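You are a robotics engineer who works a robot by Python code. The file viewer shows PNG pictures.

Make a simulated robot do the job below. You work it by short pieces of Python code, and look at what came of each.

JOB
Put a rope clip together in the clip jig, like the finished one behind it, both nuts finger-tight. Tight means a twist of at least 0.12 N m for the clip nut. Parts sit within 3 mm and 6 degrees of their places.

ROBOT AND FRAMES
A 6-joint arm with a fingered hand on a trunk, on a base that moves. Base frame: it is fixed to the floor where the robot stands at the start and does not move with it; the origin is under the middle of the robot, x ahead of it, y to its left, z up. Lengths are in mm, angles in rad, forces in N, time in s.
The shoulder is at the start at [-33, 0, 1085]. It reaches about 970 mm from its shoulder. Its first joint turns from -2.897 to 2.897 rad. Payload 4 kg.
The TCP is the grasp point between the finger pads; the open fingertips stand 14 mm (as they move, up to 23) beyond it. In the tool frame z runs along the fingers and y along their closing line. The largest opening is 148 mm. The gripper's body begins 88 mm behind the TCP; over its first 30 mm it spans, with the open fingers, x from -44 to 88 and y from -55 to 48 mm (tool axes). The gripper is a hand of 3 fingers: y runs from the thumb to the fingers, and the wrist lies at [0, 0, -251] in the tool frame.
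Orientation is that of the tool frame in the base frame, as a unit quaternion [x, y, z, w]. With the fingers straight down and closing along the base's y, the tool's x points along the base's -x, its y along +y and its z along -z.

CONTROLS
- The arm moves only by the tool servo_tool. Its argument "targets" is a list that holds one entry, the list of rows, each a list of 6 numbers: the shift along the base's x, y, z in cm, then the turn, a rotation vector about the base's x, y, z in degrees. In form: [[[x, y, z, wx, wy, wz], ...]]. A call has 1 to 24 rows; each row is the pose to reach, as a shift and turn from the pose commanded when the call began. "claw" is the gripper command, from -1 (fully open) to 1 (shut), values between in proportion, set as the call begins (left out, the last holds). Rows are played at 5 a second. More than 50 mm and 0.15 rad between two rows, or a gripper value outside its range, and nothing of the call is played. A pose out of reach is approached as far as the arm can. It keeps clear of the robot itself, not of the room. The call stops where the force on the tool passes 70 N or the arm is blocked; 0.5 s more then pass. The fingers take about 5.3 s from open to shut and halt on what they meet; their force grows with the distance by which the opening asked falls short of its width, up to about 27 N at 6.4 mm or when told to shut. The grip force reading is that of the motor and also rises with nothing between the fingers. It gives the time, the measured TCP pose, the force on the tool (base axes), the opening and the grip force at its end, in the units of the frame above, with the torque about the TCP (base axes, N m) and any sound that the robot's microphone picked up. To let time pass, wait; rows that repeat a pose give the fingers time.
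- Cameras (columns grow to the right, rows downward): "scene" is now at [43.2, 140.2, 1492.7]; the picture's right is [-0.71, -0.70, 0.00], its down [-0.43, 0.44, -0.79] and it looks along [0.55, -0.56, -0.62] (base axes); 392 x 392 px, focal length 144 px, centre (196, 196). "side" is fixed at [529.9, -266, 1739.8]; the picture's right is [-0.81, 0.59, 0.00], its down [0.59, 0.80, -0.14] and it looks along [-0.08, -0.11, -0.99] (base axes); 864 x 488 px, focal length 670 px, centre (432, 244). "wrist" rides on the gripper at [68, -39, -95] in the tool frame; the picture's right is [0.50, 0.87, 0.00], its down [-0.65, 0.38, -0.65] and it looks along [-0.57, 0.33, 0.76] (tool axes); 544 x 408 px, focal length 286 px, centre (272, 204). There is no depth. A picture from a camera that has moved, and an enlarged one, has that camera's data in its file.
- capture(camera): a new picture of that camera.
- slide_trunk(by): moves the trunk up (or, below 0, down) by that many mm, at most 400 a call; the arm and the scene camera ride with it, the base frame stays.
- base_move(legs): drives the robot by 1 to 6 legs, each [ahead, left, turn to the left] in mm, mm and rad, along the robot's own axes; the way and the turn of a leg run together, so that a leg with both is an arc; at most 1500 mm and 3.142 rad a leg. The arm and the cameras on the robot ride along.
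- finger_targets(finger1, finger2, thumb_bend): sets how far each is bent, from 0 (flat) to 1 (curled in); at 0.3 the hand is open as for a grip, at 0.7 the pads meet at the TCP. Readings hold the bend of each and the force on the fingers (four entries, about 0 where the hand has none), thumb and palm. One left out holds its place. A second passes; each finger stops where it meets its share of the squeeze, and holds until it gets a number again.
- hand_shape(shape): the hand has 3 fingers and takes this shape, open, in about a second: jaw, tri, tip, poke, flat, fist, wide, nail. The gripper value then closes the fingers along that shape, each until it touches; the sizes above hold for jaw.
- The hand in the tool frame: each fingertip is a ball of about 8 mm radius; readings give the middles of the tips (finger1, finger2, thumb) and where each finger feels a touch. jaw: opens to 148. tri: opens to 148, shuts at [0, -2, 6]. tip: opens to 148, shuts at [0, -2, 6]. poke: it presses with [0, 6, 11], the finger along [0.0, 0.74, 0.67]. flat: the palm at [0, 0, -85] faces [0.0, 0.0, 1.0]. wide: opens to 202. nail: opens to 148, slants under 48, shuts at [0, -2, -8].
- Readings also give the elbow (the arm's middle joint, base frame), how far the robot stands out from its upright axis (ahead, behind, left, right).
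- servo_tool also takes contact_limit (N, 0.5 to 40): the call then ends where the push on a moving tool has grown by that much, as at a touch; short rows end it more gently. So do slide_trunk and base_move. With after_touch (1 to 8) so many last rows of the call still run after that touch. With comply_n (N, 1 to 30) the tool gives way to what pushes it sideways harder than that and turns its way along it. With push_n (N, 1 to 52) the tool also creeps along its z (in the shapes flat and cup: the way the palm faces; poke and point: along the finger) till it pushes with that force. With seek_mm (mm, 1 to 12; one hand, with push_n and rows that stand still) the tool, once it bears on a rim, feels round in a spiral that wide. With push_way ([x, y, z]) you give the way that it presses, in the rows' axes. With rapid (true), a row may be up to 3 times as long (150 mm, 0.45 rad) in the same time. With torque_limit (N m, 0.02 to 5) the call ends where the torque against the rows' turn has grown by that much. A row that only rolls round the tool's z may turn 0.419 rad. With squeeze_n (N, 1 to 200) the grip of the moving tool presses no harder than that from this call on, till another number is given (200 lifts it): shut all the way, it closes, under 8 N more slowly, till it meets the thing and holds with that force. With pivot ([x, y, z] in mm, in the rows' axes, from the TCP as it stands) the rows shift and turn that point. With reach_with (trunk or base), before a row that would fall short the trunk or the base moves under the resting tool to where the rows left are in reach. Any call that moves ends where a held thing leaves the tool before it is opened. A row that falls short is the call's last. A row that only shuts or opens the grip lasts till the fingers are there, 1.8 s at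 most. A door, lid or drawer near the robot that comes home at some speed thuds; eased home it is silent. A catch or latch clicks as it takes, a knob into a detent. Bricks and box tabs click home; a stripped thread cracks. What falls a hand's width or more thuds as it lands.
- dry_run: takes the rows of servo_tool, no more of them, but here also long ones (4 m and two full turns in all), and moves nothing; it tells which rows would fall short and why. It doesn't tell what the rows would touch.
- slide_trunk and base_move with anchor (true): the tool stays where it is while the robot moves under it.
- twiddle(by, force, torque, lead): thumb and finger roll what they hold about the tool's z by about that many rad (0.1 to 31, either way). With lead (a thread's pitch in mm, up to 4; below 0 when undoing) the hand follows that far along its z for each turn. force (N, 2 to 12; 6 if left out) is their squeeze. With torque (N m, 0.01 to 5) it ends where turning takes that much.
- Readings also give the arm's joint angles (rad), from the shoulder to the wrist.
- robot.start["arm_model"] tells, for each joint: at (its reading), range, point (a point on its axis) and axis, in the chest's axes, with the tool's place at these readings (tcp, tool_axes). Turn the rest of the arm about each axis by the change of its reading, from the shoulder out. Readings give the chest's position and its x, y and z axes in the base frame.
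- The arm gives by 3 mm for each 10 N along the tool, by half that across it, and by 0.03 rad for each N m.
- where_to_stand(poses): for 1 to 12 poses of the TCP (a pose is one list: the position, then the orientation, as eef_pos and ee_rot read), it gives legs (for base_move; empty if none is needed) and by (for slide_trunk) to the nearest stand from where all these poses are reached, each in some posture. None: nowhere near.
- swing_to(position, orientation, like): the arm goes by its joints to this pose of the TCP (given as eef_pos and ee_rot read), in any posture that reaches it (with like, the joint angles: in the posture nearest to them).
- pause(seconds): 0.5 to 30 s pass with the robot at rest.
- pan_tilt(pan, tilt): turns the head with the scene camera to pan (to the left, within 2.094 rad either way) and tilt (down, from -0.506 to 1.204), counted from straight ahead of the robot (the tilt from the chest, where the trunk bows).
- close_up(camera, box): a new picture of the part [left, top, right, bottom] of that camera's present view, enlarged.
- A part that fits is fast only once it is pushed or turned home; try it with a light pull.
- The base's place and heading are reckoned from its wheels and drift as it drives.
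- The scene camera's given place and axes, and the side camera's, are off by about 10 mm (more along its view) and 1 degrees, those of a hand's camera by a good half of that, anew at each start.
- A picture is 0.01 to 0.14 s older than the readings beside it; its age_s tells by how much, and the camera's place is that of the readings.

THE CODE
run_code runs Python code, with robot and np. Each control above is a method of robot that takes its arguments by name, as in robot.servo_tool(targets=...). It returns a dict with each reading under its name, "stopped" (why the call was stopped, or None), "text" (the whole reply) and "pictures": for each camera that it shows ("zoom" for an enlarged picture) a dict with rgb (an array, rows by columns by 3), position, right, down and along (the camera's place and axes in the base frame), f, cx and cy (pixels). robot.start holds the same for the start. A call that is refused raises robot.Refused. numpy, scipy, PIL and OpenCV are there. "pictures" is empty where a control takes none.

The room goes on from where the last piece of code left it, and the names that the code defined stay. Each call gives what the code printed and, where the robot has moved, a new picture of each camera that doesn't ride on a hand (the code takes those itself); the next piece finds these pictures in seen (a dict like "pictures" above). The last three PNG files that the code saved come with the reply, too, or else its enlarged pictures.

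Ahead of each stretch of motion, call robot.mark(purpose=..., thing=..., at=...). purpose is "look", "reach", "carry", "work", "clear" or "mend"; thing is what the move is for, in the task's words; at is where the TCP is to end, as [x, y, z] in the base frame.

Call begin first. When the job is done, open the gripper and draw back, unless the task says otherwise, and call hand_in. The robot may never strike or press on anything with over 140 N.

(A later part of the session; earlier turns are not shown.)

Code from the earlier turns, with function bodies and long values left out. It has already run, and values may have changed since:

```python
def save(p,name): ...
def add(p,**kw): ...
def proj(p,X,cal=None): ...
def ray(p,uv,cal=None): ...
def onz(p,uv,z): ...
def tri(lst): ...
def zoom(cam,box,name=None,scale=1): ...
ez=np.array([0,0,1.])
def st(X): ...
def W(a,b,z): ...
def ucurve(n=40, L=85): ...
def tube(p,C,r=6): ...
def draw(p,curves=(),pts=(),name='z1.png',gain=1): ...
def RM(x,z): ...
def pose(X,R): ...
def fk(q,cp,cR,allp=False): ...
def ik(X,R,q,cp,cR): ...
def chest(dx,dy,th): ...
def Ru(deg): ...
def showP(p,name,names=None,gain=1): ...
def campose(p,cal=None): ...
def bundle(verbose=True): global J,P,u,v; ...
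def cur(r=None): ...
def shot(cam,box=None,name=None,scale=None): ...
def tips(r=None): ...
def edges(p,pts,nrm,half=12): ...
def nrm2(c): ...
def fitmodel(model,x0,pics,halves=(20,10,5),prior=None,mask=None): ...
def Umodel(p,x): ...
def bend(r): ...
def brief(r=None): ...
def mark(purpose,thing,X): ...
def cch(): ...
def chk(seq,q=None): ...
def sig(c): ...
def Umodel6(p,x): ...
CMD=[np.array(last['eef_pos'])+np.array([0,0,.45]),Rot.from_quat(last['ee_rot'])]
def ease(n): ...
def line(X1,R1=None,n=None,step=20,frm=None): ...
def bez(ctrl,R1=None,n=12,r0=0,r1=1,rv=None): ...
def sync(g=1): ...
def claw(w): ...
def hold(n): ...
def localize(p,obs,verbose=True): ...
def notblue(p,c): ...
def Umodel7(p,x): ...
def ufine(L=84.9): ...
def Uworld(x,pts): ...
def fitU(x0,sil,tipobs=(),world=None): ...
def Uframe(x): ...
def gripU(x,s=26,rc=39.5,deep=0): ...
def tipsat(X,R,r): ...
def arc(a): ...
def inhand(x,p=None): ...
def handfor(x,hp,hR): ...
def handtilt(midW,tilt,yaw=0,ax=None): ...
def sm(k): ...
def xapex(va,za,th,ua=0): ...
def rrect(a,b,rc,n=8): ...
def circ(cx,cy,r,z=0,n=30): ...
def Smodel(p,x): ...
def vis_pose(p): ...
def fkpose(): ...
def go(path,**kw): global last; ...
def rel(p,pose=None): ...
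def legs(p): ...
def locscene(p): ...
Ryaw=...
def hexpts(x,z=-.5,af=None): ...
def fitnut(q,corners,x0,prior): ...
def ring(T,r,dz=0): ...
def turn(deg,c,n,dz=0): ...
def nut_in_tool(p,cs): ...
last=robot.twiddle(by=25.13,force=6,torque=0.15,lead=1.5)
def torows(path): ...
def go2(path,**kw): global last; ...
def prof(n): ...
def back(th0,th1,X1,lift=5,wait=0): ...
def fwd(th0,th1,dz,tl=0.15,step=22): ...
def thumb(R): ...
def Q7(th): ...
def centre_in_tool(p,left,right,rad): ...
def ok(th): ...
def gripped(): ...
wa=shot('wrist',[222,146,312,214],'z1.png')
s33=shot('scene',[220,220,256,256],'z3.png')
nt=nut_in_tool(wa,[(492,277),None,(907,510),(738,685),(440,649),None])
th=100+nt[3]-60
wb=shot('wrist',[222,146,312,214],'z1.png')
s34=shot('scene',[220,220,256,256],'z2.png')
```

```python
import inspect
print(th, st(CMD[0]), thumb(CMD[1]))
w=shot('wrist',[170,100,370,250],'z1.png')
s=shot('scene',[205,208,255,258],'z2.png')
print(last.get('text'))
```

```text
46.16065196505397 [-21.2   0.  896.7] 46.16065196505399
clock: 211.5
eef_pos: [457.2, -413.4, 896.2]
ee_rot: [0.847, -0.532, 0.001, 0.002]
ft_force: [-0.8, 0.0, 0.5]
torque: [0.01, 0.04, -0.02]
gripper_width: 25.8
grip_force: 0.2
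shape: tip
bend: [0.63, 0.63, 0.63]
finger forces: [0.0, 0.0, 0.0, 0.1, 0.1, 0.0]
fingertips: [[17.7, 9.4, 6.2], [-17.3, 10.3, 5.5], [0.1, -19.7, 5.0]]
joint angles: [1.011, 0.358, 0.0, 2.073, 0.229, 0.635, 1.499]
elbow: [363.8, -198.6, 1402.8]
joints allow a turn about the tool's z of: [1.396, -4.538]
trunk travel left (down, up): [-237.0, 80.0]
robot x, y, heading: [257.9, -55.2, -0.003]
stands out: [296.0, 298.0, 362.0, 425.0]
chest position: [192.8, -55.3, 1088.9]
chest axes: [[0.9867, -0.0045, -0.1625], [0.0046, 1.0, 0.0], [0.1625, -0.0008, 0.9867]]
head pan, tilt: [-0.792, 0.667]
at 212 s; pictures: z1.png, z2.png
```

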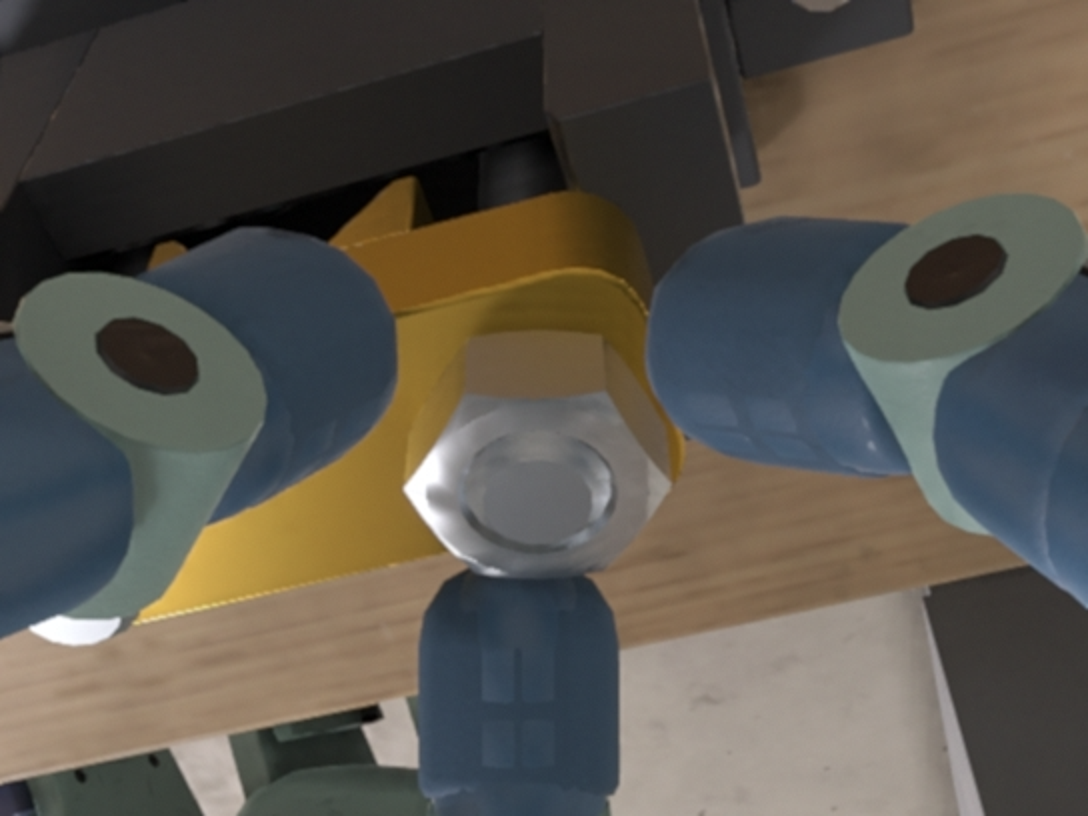

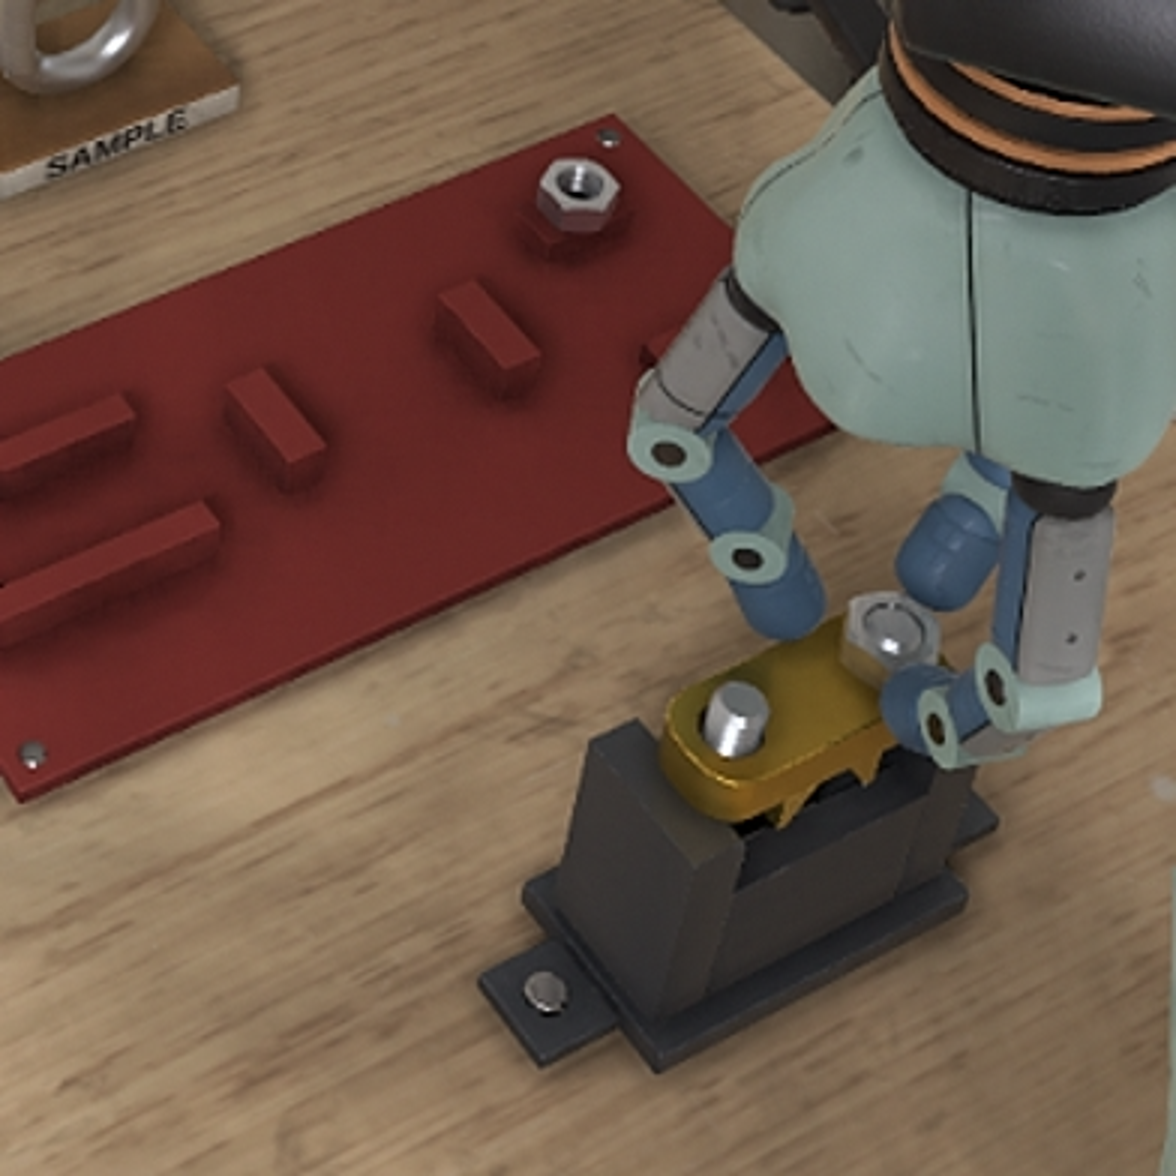

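```python
X=W(-21.5,0.0,896.3)
mark('work','first clip nut',X)
r=go2([(X,Ryaw(th))]*2,claw=1,squeeze_n=18)
brief()
wb2=shot('wrist',[222,146,312,214],'z1.png')
```

```text
t 213.0 err [0.3  0.13 0.  ] q7 1.503 F [-0.54 -1.61  2.5 ] Tz -0.02 w 17.2 [12.6, 14.3, 12.5] [14.7 16.3 14.8] None 
t 213.0 st [-21.2    0.13 896.3 ] x [-0.72, 0.694, -0.001] z [-0.003, -0.005, -1.0] F [-0.54 -1.61  2.5 ] T [0.08, 0.13, -0.02] w 17.2 g 17.8 stop None
    [0.67, 0.66, 0.65] [12.6, 14.3, 0.1, 0.1, 12.5, 0.0] [[12.9, 7.1, 5.4], [-13.9, 8.6, 4.7], [-0.5, -14.8, 5.0]]
    touch: [[8.0, 4.0, 5.2], [-12.9, 4.5, 12.0], [-0.6, -10.5, 5.3]]
at 213 s; pictures: scene, side, z1.png
```

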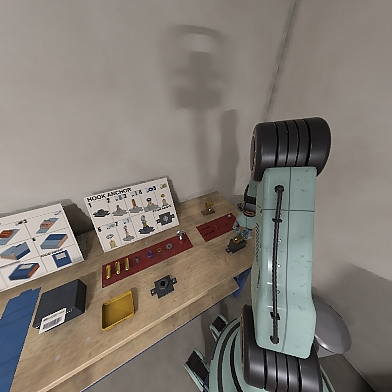

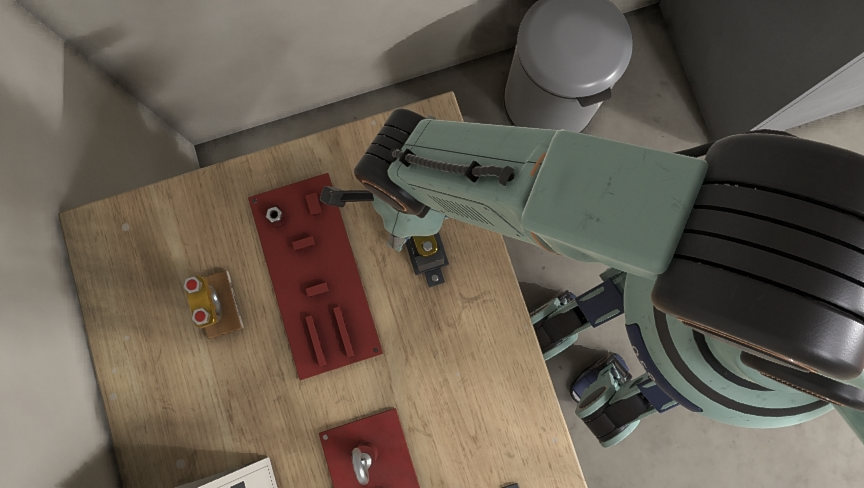

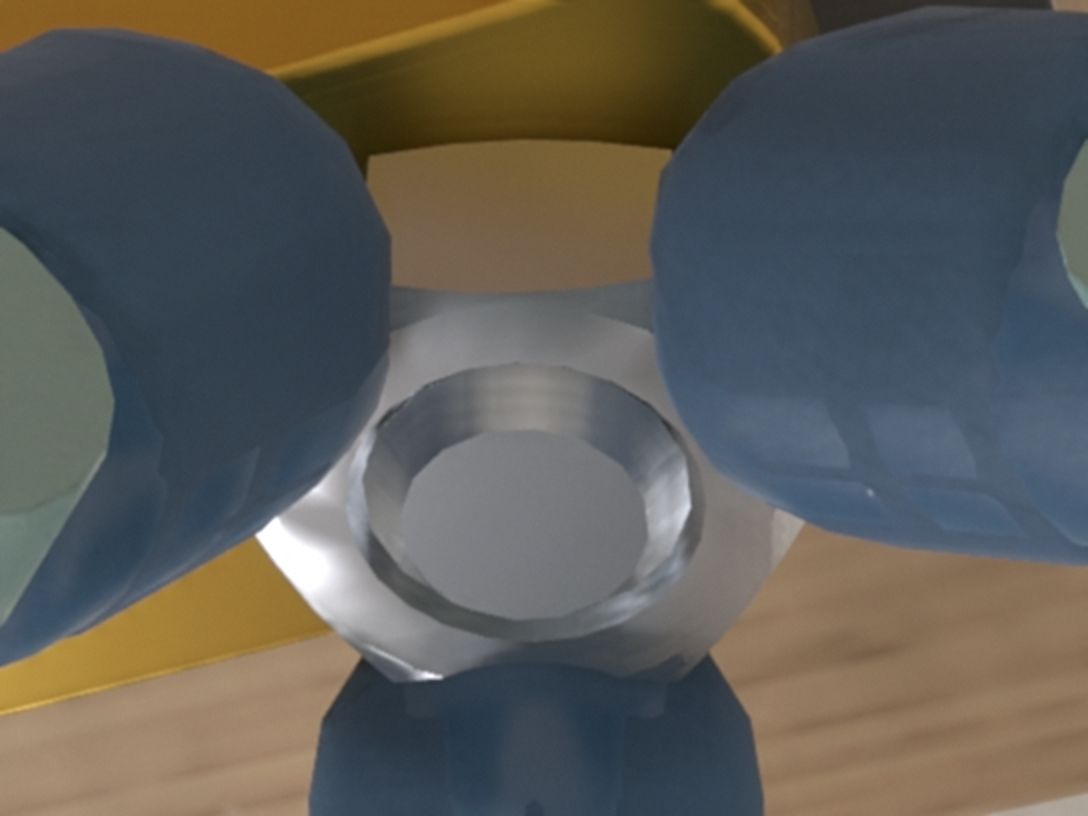

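```python
X=W(-21.5,0.0,897.4)
mark('work','first clip nut',X)
r=go2([(X,Ryaw(th))]*2,claw=claw(23))
r=go2(hold(1),claw=1,squeeze_n=18)
brief()
wb2=shot('wrist',[222,146,312,214],'z1.png')
```

```text
t 213.9 err [ 0.08  0.73 -1.  ] q7 1.501 F [-0.38  0.13  1.  ] Tz 0.02 w 22.9 [0.2, 0.1, 0.1] [16.5 17.7 16.9] None 
t 214.8 err [ 0.14  0.28 -1.  ] q7 1.503 F [ 0.76 -1.52  0.  ] Tz 0.05 w 15.4 [15.6, 15.7, 15.5] [13.6 16.6 14.6] None 
t 214.8 st [-21.36   0.28 896.4 ] x [-0.721, 0.693, 0.0] z [-0.003, -0.003, -1.0] F [ 0.76 -1.52  0.  ] T [0.02, 0.08, 0.05] w 15.4 g 17.9 stop None
    [0.67, 0.66, 0.66] [15.6, 15.7, 0.0, 0.0, 15.5, 0.0] [[11.8, 6.8, 4.2], [-14.6, 8.0, 6.0], [-0.5, -14.6, 4.7]]
    mean force: [0.01, 0.26, 0.7]
    touch: [[8.0, 4.8, 6.4], [-11.9, 3.8, 10.5], [-0.4, -8.9, 4.4]]
at 215 s; pictures: scene, side, z1.png
```

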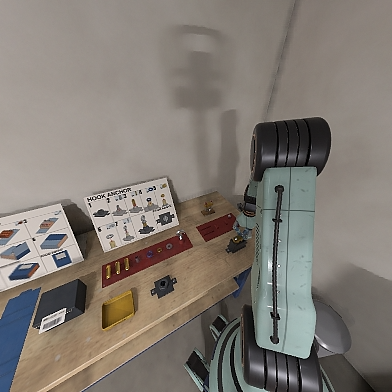

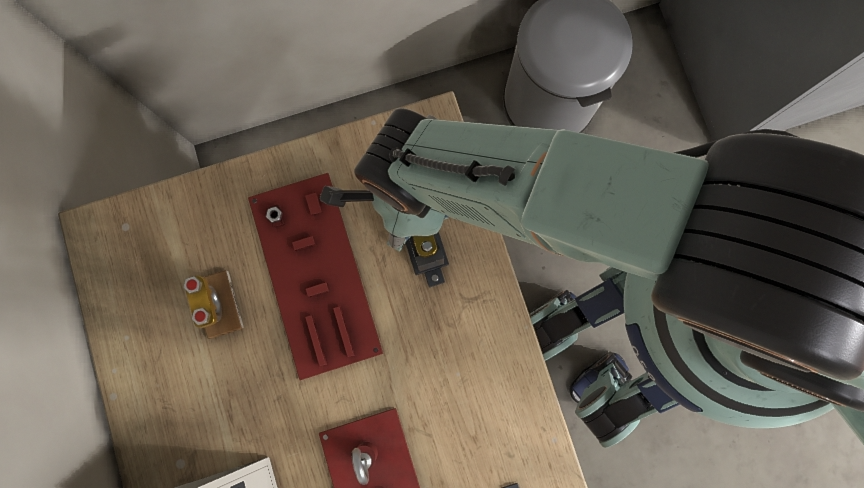

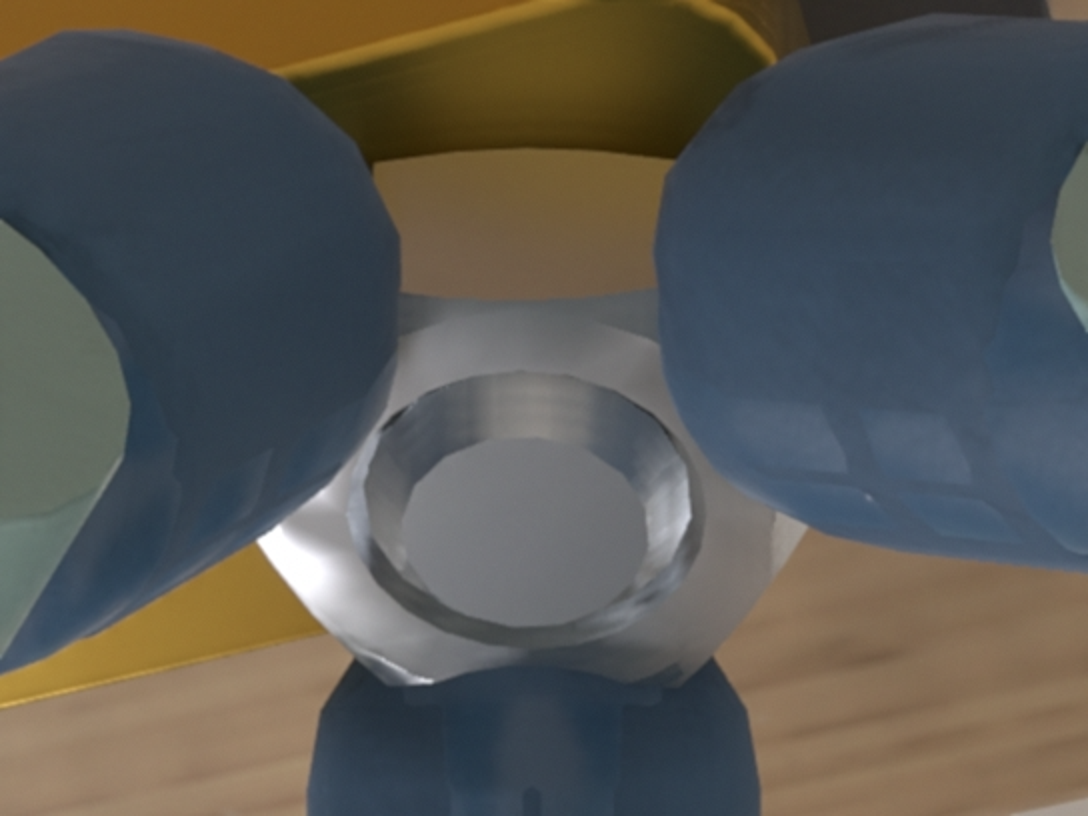

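```python
X=W(-21.5,0.0,898.6)
mark('mend','first clip nut',X)
r=go2([(X,Ryaw(th))]*2,claw=claw(23))
r=go2(hold(1),claw=1,squeeze_n=18)
brief()
wb2=shot('wrist',[222,146,312,214],'z1.png')
```

```text
t 215.7 err [-0.11 -0.79  0.6 ] q7 1.503 F [ 0.98 -0.22  0.5 ] Tz 0.01 w 21.2 [0.0, 0.0, 0.1] [18.  19.9 17.6] None 
t 216.7 err [ 0.08 -0.85  0.2 ] q7 1.501 F [1.17 0.35 0.4 ] Tz 0.0 w 16.5 [11.7, 12.3, 12.5] [13.5 15.5 13.5] None 
t 216.7 st [-21.42  -0.85 898.8 ] x [-0.723, 0.691, 0.002] z [-0.004, -0.001, -1.0] F [1.17 0.35 0.4 ] T [0.0, -0.01, 0.0] w 16.5 g 13.1 stop None
    [0.67, 0.67, 0.66] [11.7, 12.3, 0.0, 0.1, 12.5, 0.1] [[11.7, 6.8, 5.1], [-13.3, 7.9, 4.9], [-1.0, -13.5, 5.0]]
    mean force: [-0.1, 0.04, 0.36]
    touch: [[7.5, 4.3, 4.6], [-9.1, 4.8, 6.0], [0.0, -9.0, 5.7]]
at 217 s; pictures: scene, side, z1.png
```

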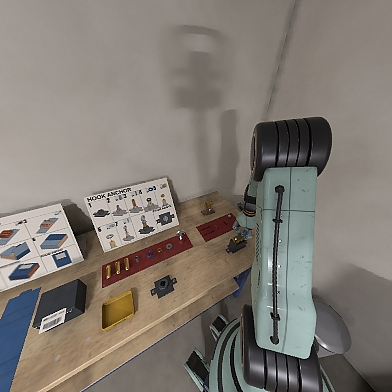

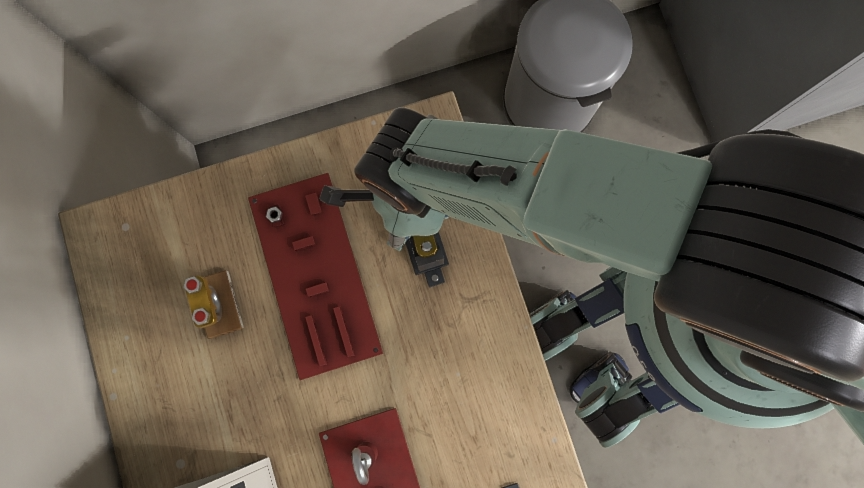

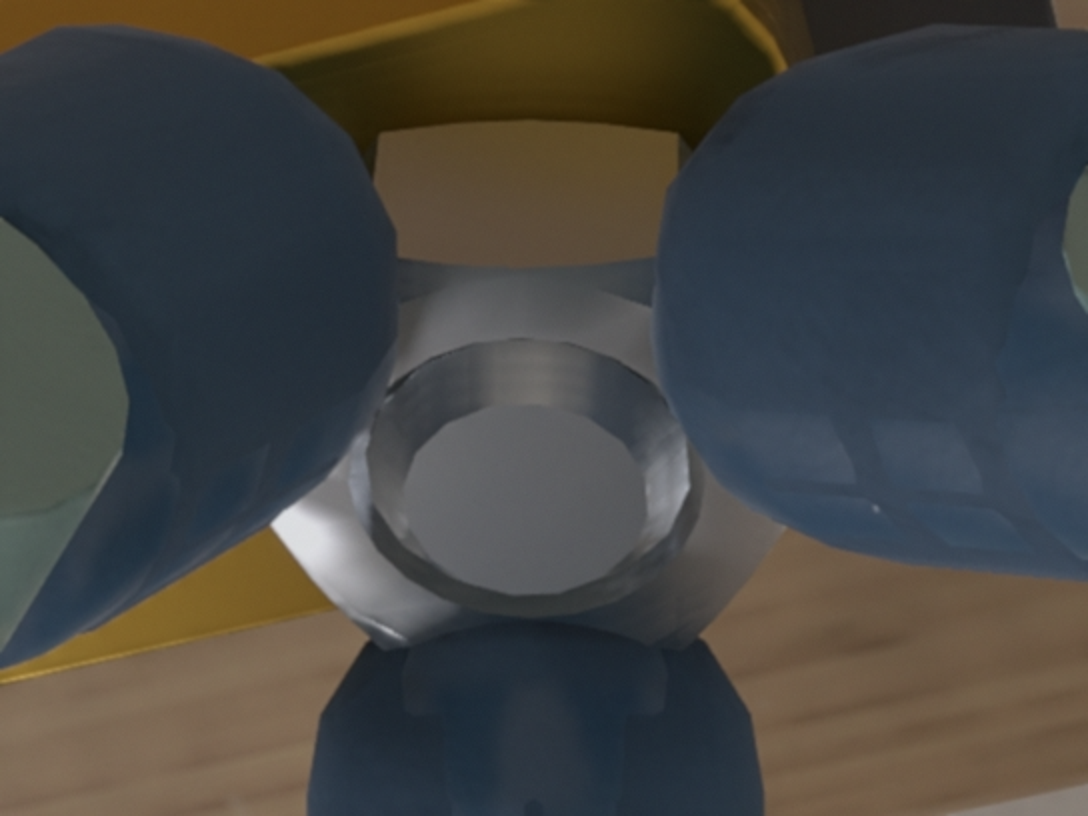

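```python
mark('work','first clip nut',CMD[0])
r=fwd(th,th+66,0.4,tl=0.22,step=3.5)
brief(); print(thumb(CMD[1]),thumb(cur()[1]))
wb3=shot('wrist',[222,146,312,214],'z1.png')
```

```text
t 222.9 err [0.02 0.54 3.  ] q7 2.656 F [ 0.79 -0.47 11.3 ] Tz 0.15 w 14.8 [16.8, 15.1, 18.1] [14.8 12.6  9.1] None 
t 222.9 st [-21.48   0.54 901.2 ] x [-0.927, -0.374, 0.006] z [-0.007, 0.001, -1.0] F [ 0.79 -0.47 11.3 ] T [-0.03, -0.01, 0.15] w 14.8 g 17.5 stop None
    [0.68, 0.7, 0.67] [16.8, 15.1, 0.0, 0.1, 18.1, 0.0] [[14.8, -0.9, 3.5], [-6.1, 11.0, 3.3], [0.0, -9.1, 3.4]]
    touch: [[10.9, 0.2, 12.6], [-5.0, 8.0, 11.5], [2.7, -8.6, 11.1]]
112.16065196505397 111.99064653933527
at 223 s; pictures: scene, side, z1.png
```

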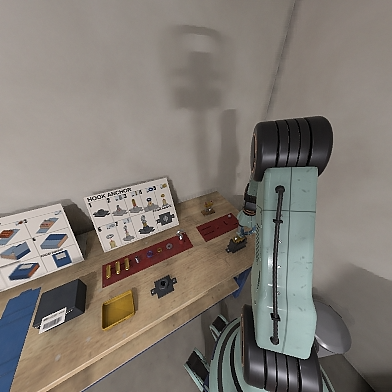

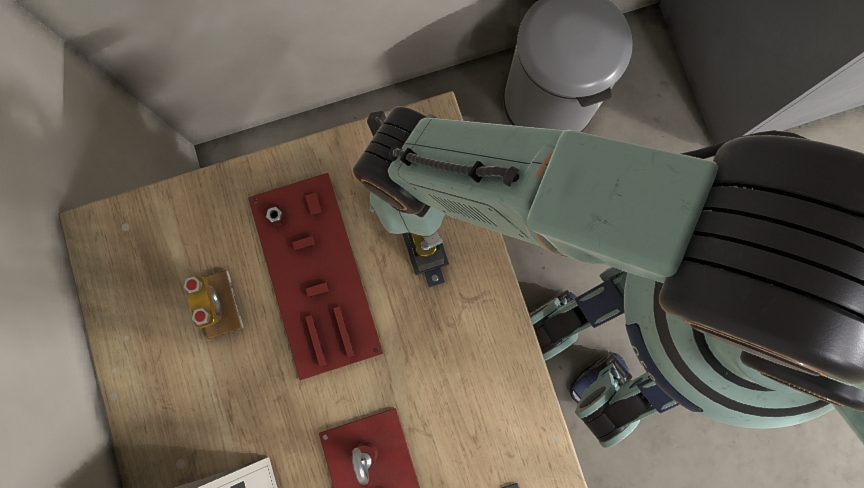

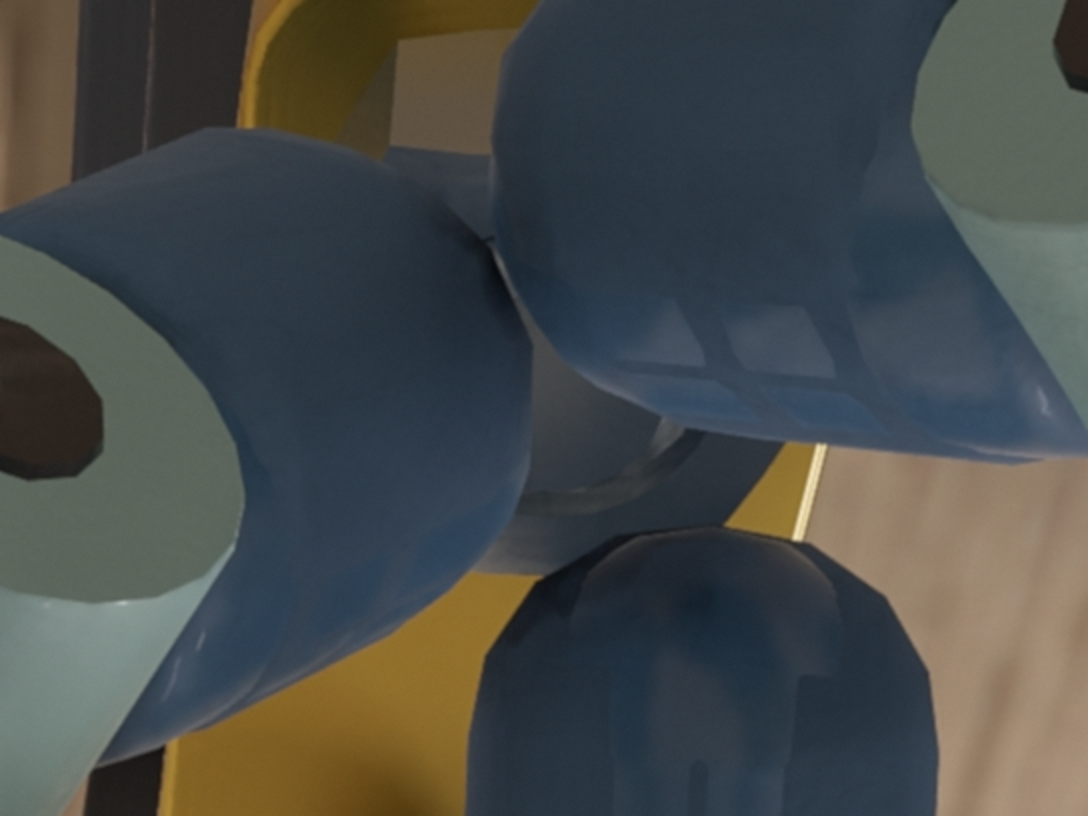

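```python
th=thumb(CMD[1])
r=robot.pause(seconds=0.6); last=r
print(r['text'])
s=shot('scene',[220,220,256,256],'z2.png')
w=shot('wrist',[170,100,370,250],'z1.png')
```

```text
clock: 223.5
eef_pos: [456.9, -413.3, 901.2]
ee_rot: [-0.419, 0.908, -0.003, -0.001]
ft_force: [-0.6, 0.6, 10.1]
mean force: [-0.27, 1.12, 10.03]
torque: [-0.02, 0.0, 0.1]
gripper_width: 14.8
grip_force: 17.8
shape: tip
bend: [0.68, 0.7, 0.67]
finger forces: [17.0, 15.2, 0.0, 0.1, 18.3, 0.0]
fingertips: [[14.8, -0.9, 3.5], [-6.1, 11.0, 3.3], [0.0, -9.1, 3.4]]
touch: [[10.9, 0.7, 11.8], [-4.3, 8.6, 12.1], [1.8, -9.3, 11.0]]
joint angles: [1.012, 0.346, 0.0, 2.073, 0.223, 0.644, 2.658]
elbow: [362.4, -193.7, 1403.1]
trunk travel left (down, up): [-237.0, 80.0]
robot x, y, heading: [257.9, -55.2, -0.003]
stands out: [260.0, 298.0, 363.0, 464.0]
chest position: [193.0, -54.8, 1088.6]
chest axes: [[0.9867, -0.0046, -0.1622], [0.0046, 1.0, -0.0005], [0.1622, -0.0002, 0.9868]]
head pan, tilt: [-0.792, 0.667]
at 224 s; pictures: scene, side, z2.png, z1.png
```

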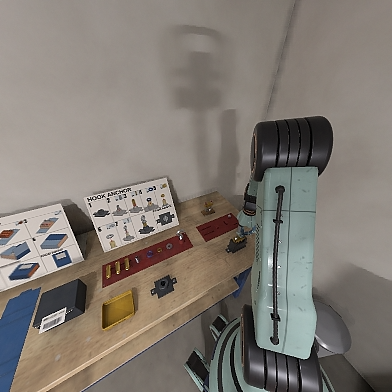

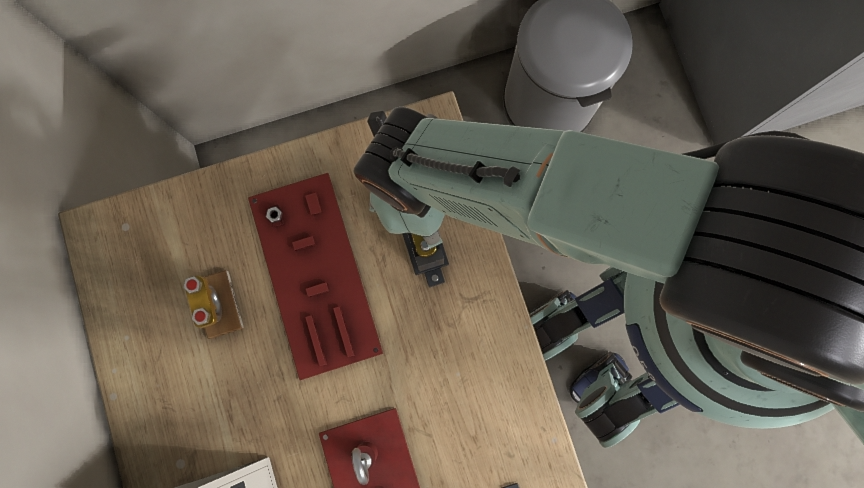

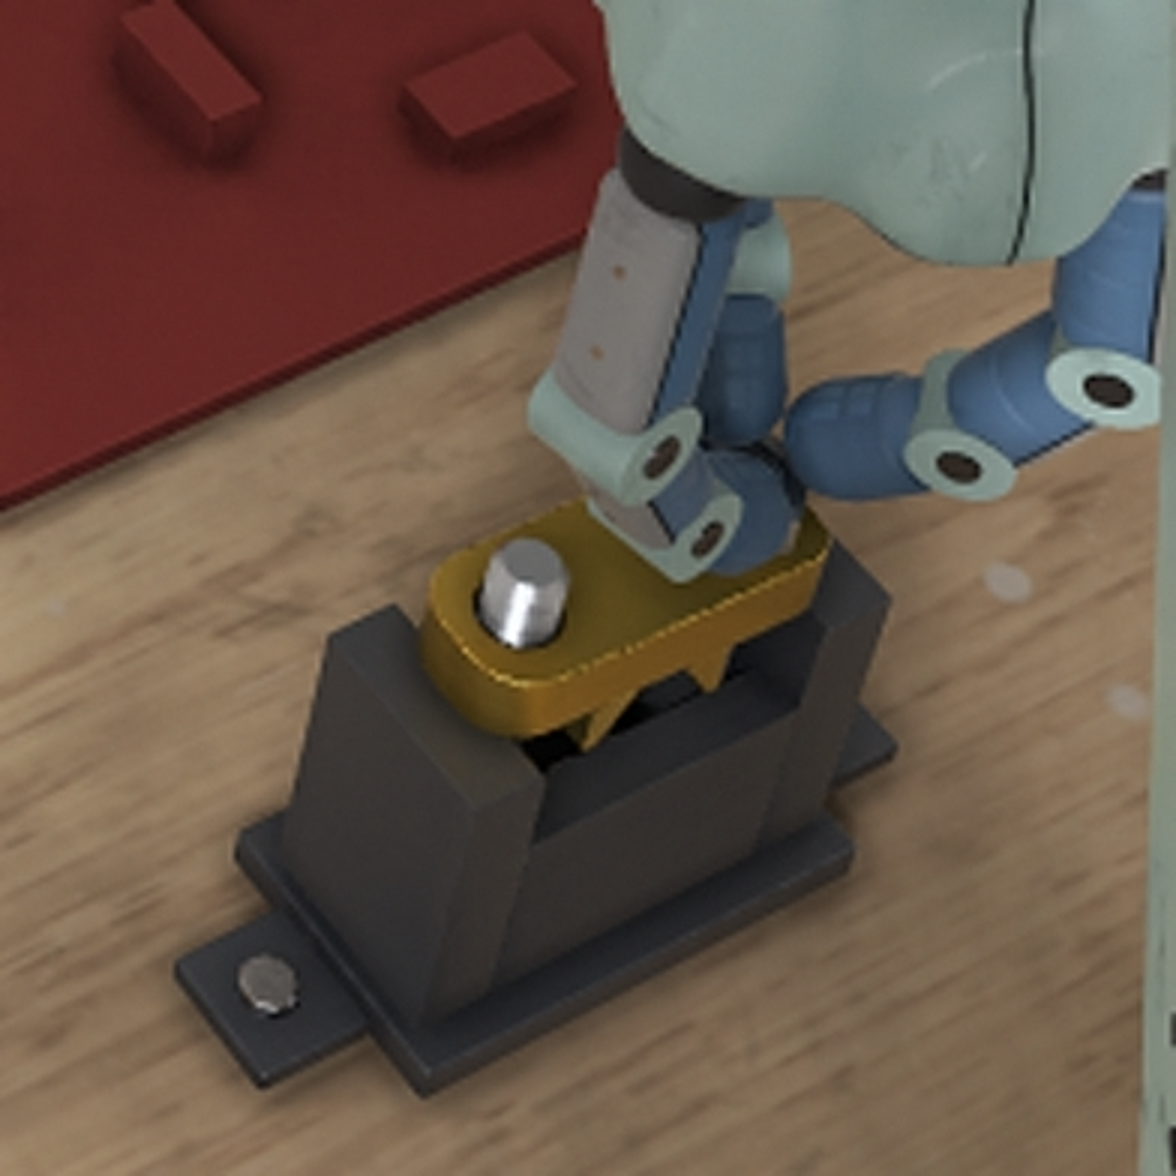

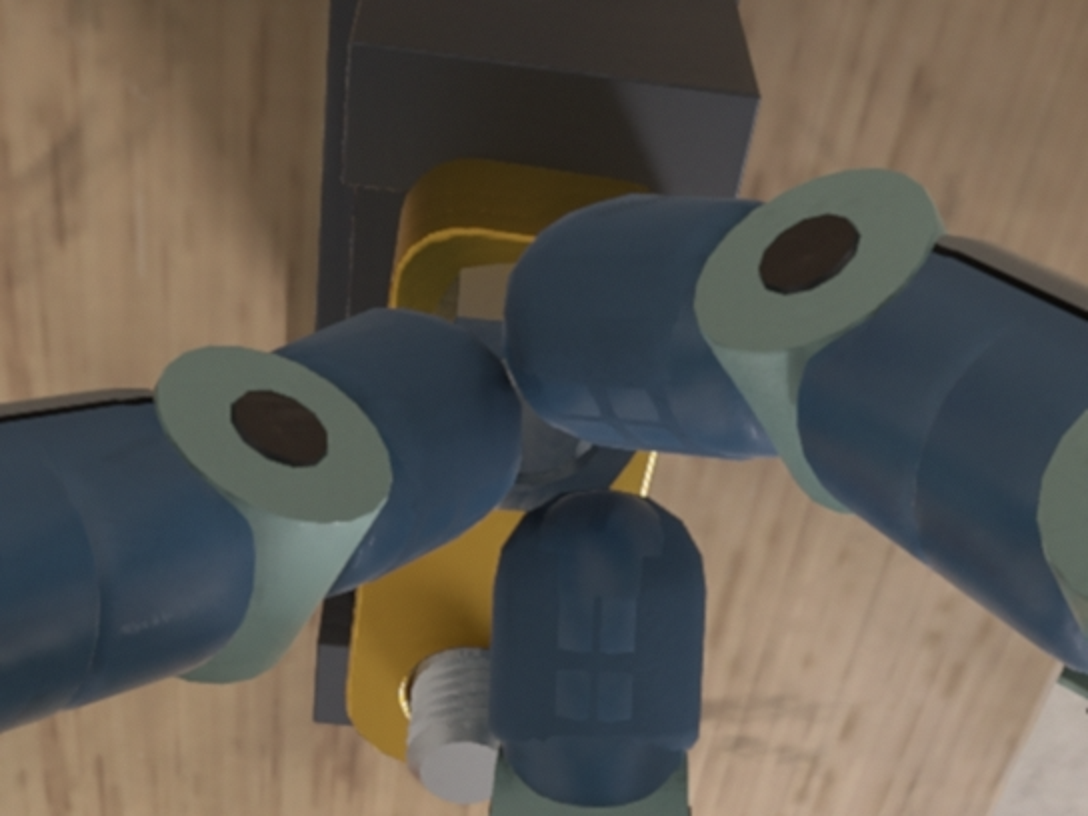

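```python
X=W(-21.5,0.0,897.4)
mark('mend','first clip nut',X)
r=back(th,46.16,X,lift=3,wait=1); th=46.16
brief()
wb4=shot('wrist',[222,146,312,214],'z1.png')
save(wb,'z2.png')
```

```text
t 226.0 err [1.6  0.22 1.  ] q7 1.504 F [ 0.6  -0.09 -0.7 ] Tz 0.0 w 24.0 [0.1, 0.0, 0.0] [20.7 21.5 21.3] None 
t 226.0 st [-19.9    0.22 898.4 ] x [-0.721, 0.693, -0.001] z [-0.003, -0.005, -1.0] F [ 0.6  -0.09 -0.7 ] T [0.02, 0.0, 0.0] w 24.0 g 0.1 stop None
    [0.63, 0.63, 0.64] [0.1, 0.0, 0.1, 0.0, 0.0, 0.0] [[18.1, 10.0, 5.4], [-18.3, 11.2, 5.6], [-0.1, -21.3, 5.9]]
at 226 s; pictures: scene, side, z1.png, z2.png
```

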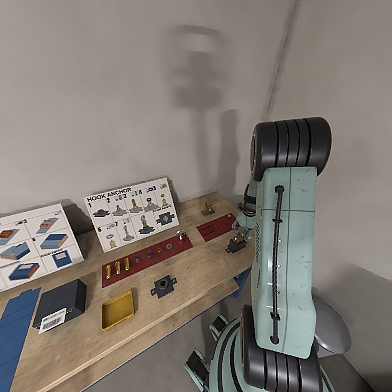

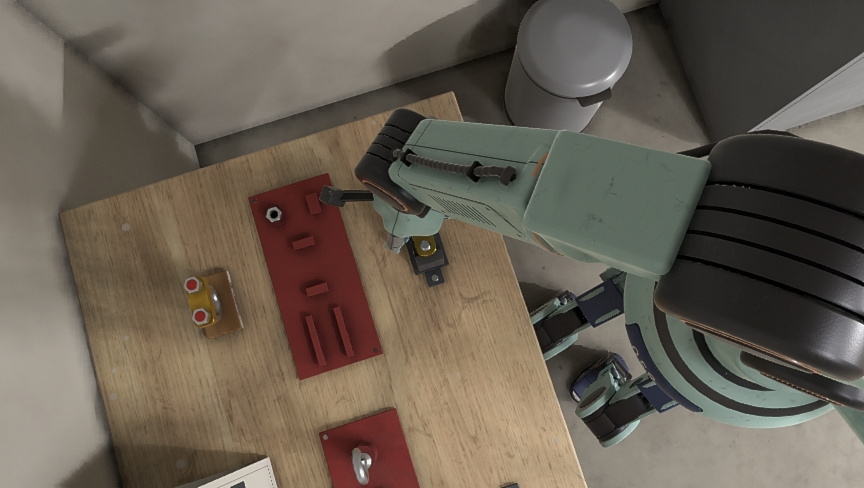

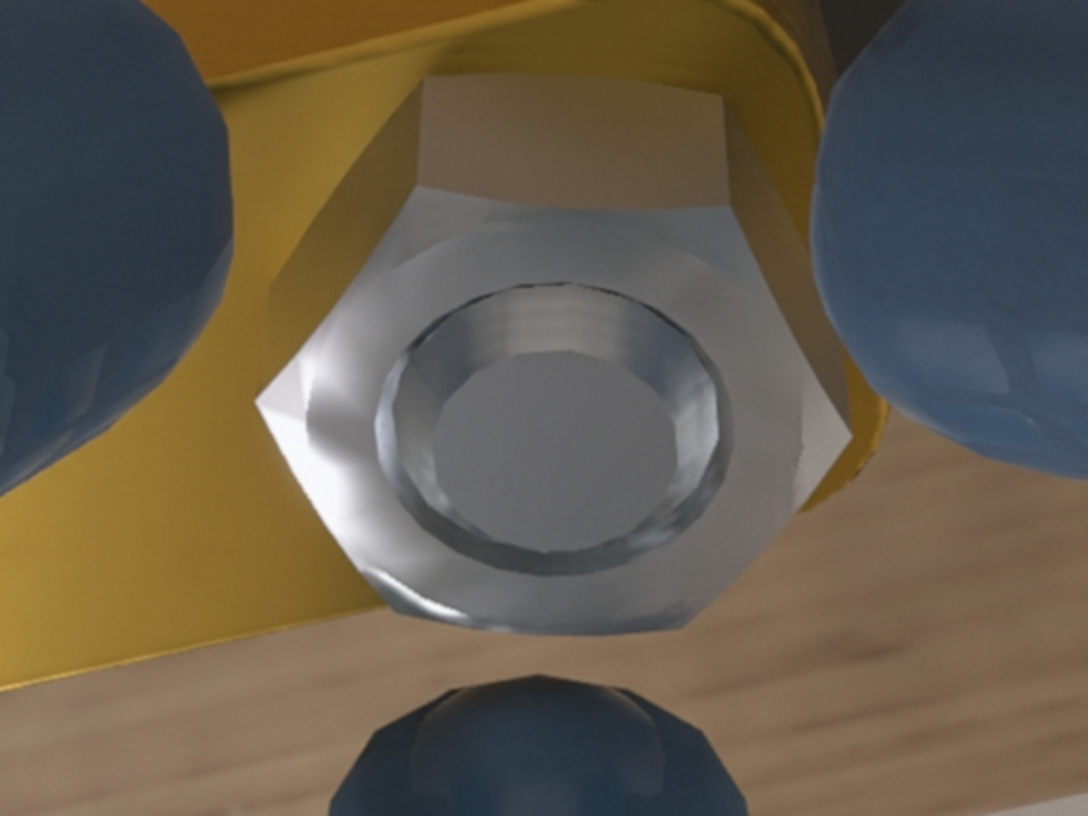

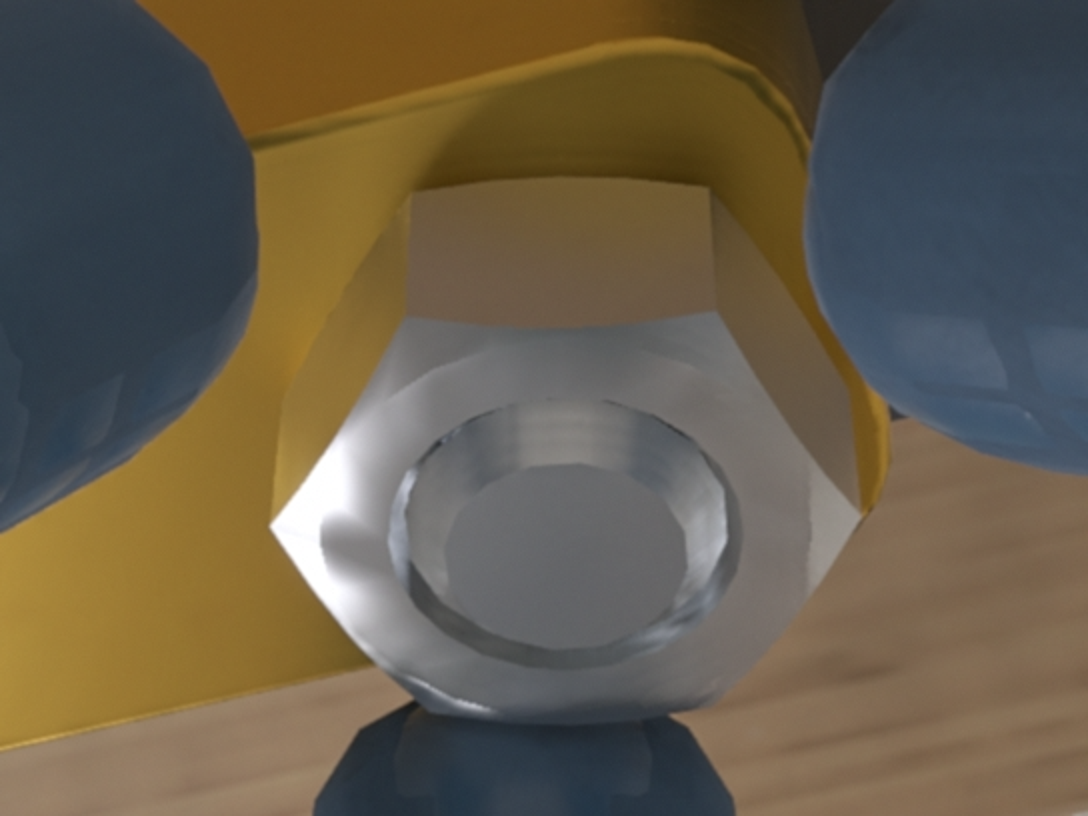

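```python
X=W(-22.3,1.3,897.0); th=53
mark('work','first clip nut',X)
r=go2([(X,Ryaw(th))]*2,claw=1,squeeze_n=13)
brief()
if gripped() and max(t[2] for t in last['touch'])<9:
    r=fwd(th,th+22,1.6,tl=0.2,step=4); th=thumb(CMD[1])
    brief(); print(th)
wb5=shot('wrist',[222,146,312,214],'z1.png')
```

```text
t 226.9 err [0.94 1.51 1.6 ] q7 1.62 F [-0.63 -0.63 -0.7 ] Tz -0.01 w 13.0 [7.5, 6.8, 7.5] [15.9 15.6 14.5] None 
t 226.9 st [-21.36   2.81 898.6 ] x [-0.8, 0.601, 0.006] z [-0.005, 0.003, -1.0] F [-0.63 -0.63 -0.7 ] T [0.01, 0.03, -0.01] w 13.0 g 11.0 stop None
    [0.66, 0.66, 0.67] [7.5, 6.8, 0.0, 0.1, 7.5, 0.0] [[13.6, 8.3, 5.6], [-12.8, 9.0, 6.5], [-0.1, -14.5, 7.0]]
    touch: [[9.0, 4.9, 6.0], [-9.0, 5.6, 6.7], [-0.5, -9.7, 5.7]]
t 229.6 err [0.85 0.28 0.5 ] q7 1.967 F [ 0.   -0.95  0.8 ] Tz 0.23 w 15.0 [14.4, 14.4, 14.0] [16.6 14.6 13.8] stopped in row 8: the torque grew by the amount asked; the commanded pose is now the measured one 
t 229.6 st [-21.45   1.58 895.9 ] x [-0.956, 0.293, 0.0] z [-0.002, -0.005, -1.0] F [ 0.   -0.95  0.8 ] T [0.01, 0.02, 0.23] w 15.0 g 12.8 stop stopped in row 8: the torque grew by the amount asked; the commanded pose is now the measured one
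    [0.66, 0.67, 0.66] [14.4, 14.4, 0.1, 0.1, 14.0, 0.0] [[15.3, 6.5, 5.7], [-11.2, 9.3, 5.0], [0.0, -13.8, 5.0]]
    touch: [[10.2, 5.2, 5.1], [-7.4, 5.4, 5.8], [1.3, -9.3, 5.8]]
    stopped in row 8: the torque grew by the amount asked; the commanded pose is now the measured one
72.93419655624356
at 230 s; pictures: scene, side, z1.png
```

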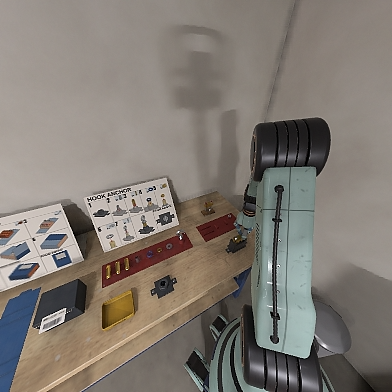

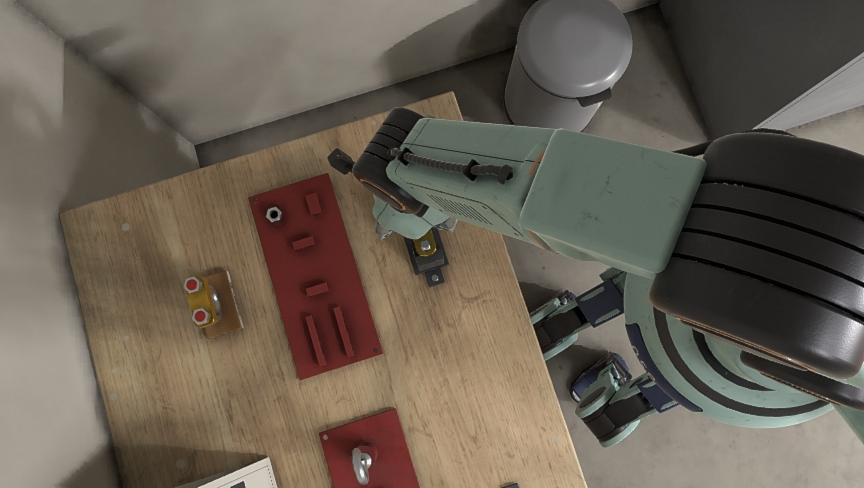

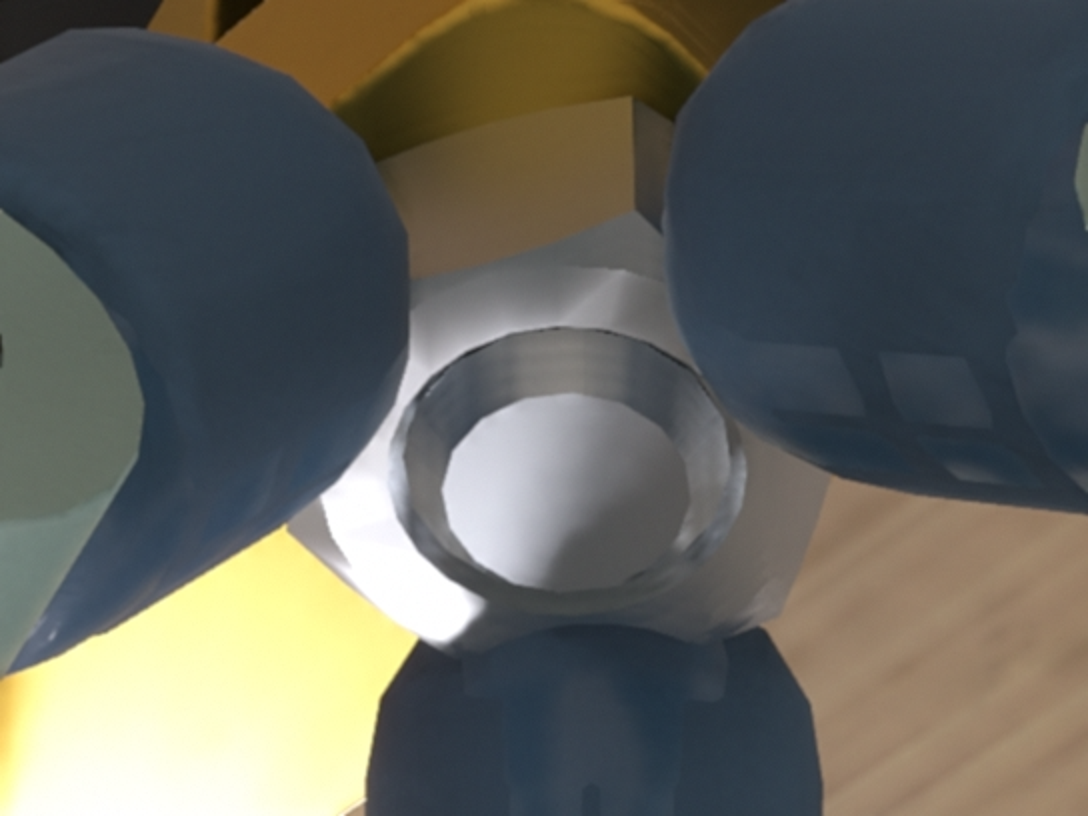

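```python
N2=st(P['nf']); print(N2)
H=W(N2[0],N2[1],843.4)
X0=CMD[0].copy()
path=hold(1)+bez([X0+75*ez,X0+70*ez+0.3*(H-X0)*np.array([1,1,0]),H+90*ez,H],Ryaw(-60),n=23,r0=0.1,r1=1)
for p_,R_ in path: print(np.round(st(p_),1),round(thumb(R_),1))
print(chk(path))
```

```text
[-95.04 187.44 820.6 ]
[-21.5   1.6 895.9] 72.9
[-21.5   1.8 903. ] 72.9
[-21.8   2.6 910.8] 72.9
[-22.5   4.2 918.8] 70.5
[-23.6   7.1 926.7] 66.2
[-25.3  11.3 933.9] 61.2
[-27.7  17.3 940.1] 55.4
[-30.7  25.  945. ] 49.1
[-34.5  34.6 948.4] 42.3
[-39.   45.9 950.2] 35.0
[-44.1  58.8 950.2] 27.5
[-49.8  73.1 948.5] 19.6
[-55.8  88.2 945. ] 11.7
[-61.9 103.7 939.9] 3.7
[-68.  119.1 933.3] -4.3
[-73.8 133.8 925.2] -12.2
[-79.1 147.3 916. ] -19.9
[-83.8 159.1 905.8] -27.2
[-87.7 168.8 895. ] -34.2
[-90.7 176.5 883.8] -40.7
[-92.8 181.9 872.6] -46.6
[-94.2 185.3 861.9] -51.8
[-94.9 187.  852. ] -56.3
[-95.  187.4 843.4] -60.0
   [-21.45   1.58 895.9 ] [1.01 0.36 0.   2.07 0.22 0.64 1.98] 0.0 wrist-trunk 445 OK
   [-21.53   1.78 902.96] [1.01 0.35 0.   2.07 0.22 0.66 1.98] 0.0 wrist-trunk 445 OK
   [-21.84   2.57 910.77] [1.01 0.33 0.   2.06 0.21 0.68 1.99] 0.0 wrist-trunk 446 OK
   [-22.51   4.24 918.84] [1.01 0.32 0.   2.05 0.21 0.7  1.95] 0.0 wrist-trunk 448 OK
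   [-23.63   7.08 926.68] [1.01 0.31 0.   2.03 0.2  0.72 1.88] 0.0 wrist-trunk 451 OK
   [-25.32  11.35 933.88] [1.01 0.31 0.   2.01 0.2  0.75 1.8 ] 0.0 wrist-trunk 455 OK
   [-27.67  17.27 940.09] [1.01 0.31 0.   1.99 0.19 0.77 1.71] 0.0 wrist-trunk 461 OK
   [-30.72  24.99 945.02] [1.01 0.31 0.   1.95 0.19 0.8  1.61] 0.0 wrist-trunk 469 OK
   [-34.51  34.56 948.44] [1.   0.33 0.   1.92 0.18 0.82 1.5 ] 0.0 wrist-trunk 479 OK
   [-39.    45.9  950.21] [0.99 0.35 0.   1.87 0.18 0.84 1.39] 0.0 wrist-trunk 491 OK
   [-44.13  58.85 950.24] [0.99 0.38 0.   1.82 0.17 0.86 1.27] 0.0 wrist-trunk 504 OK
   [-49.77  73.09 948.51] [0.98 0.41 0.   1.77 0.17 0.88 1.15] 0.0 wrist-trunk 519 OK
   [-55.76  88.22 945.05] [0.97 0.45 0.   1.71 0.17 0.89 1.02] 0.0 wrist-trunk 535 OK
   [-61.91 103.75 939.93] [0.96 0.49 0.   1.65 0.16 0.91 0.9 ] 0.0 wrist-trunk 551 OK
   [-68.   119.13 933.27] [0.95 0.54 0.   1.59 0.16 0.93 0.77] 0.0 wrist-trunk 568 OK
   [-73.81 133.82 925.22] [0.94 0.58 0.   1.53 0.16 0.94 0.65] 0.0 wrist-trunk 583 OK
   [-79.14 147.27 915.99] [0.93 0.63 0.   1.47 0.16 0.95 0.52] 0.0 wrist-trunk 597 OK
   [-83.81 159.06 905.81] [0.92 0.67 0.   1.42 0.16 0.96 0.4 ] 0.0 wrist-trunk 610 OK
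   [-87.68 168.85 894.98] [0.92 0.71 0.   1.37 0.16 0.96 0.29] 0.0 wrist-trunk 620 OK
   [-90.69 176.46 883.8 ] [0.91 0.75 0.   1.33 0.16 0.96 0.18] 0.0 wrist-trunk 628 OK
   [-92.84 181.88 872.64] [0.91 0.78 0.   1.31 0.16 0.96 0.08] 0.0 wrist-trunk 634 OK
   [-94.19 185.28 861.9 ] [ 0.91  0.81  0.    1.29  0.16  0.95 -0.01] 0.0 wrist-trunk 638 OK
   [-94.86 186.98 852.01] [ 0.9   0.83  0.    1.28  0.16  0.94 -0.09] 0.0 wrist-trunk 639 OK
   [-95.04 187.44 843.4 ] [ 0.9   0.84  0.    1.28  0.16  0.92 -0.15] 0.0 wrist-trunk 640 OK
None
at 230 s; pictures: none, as the robot has not moved
```

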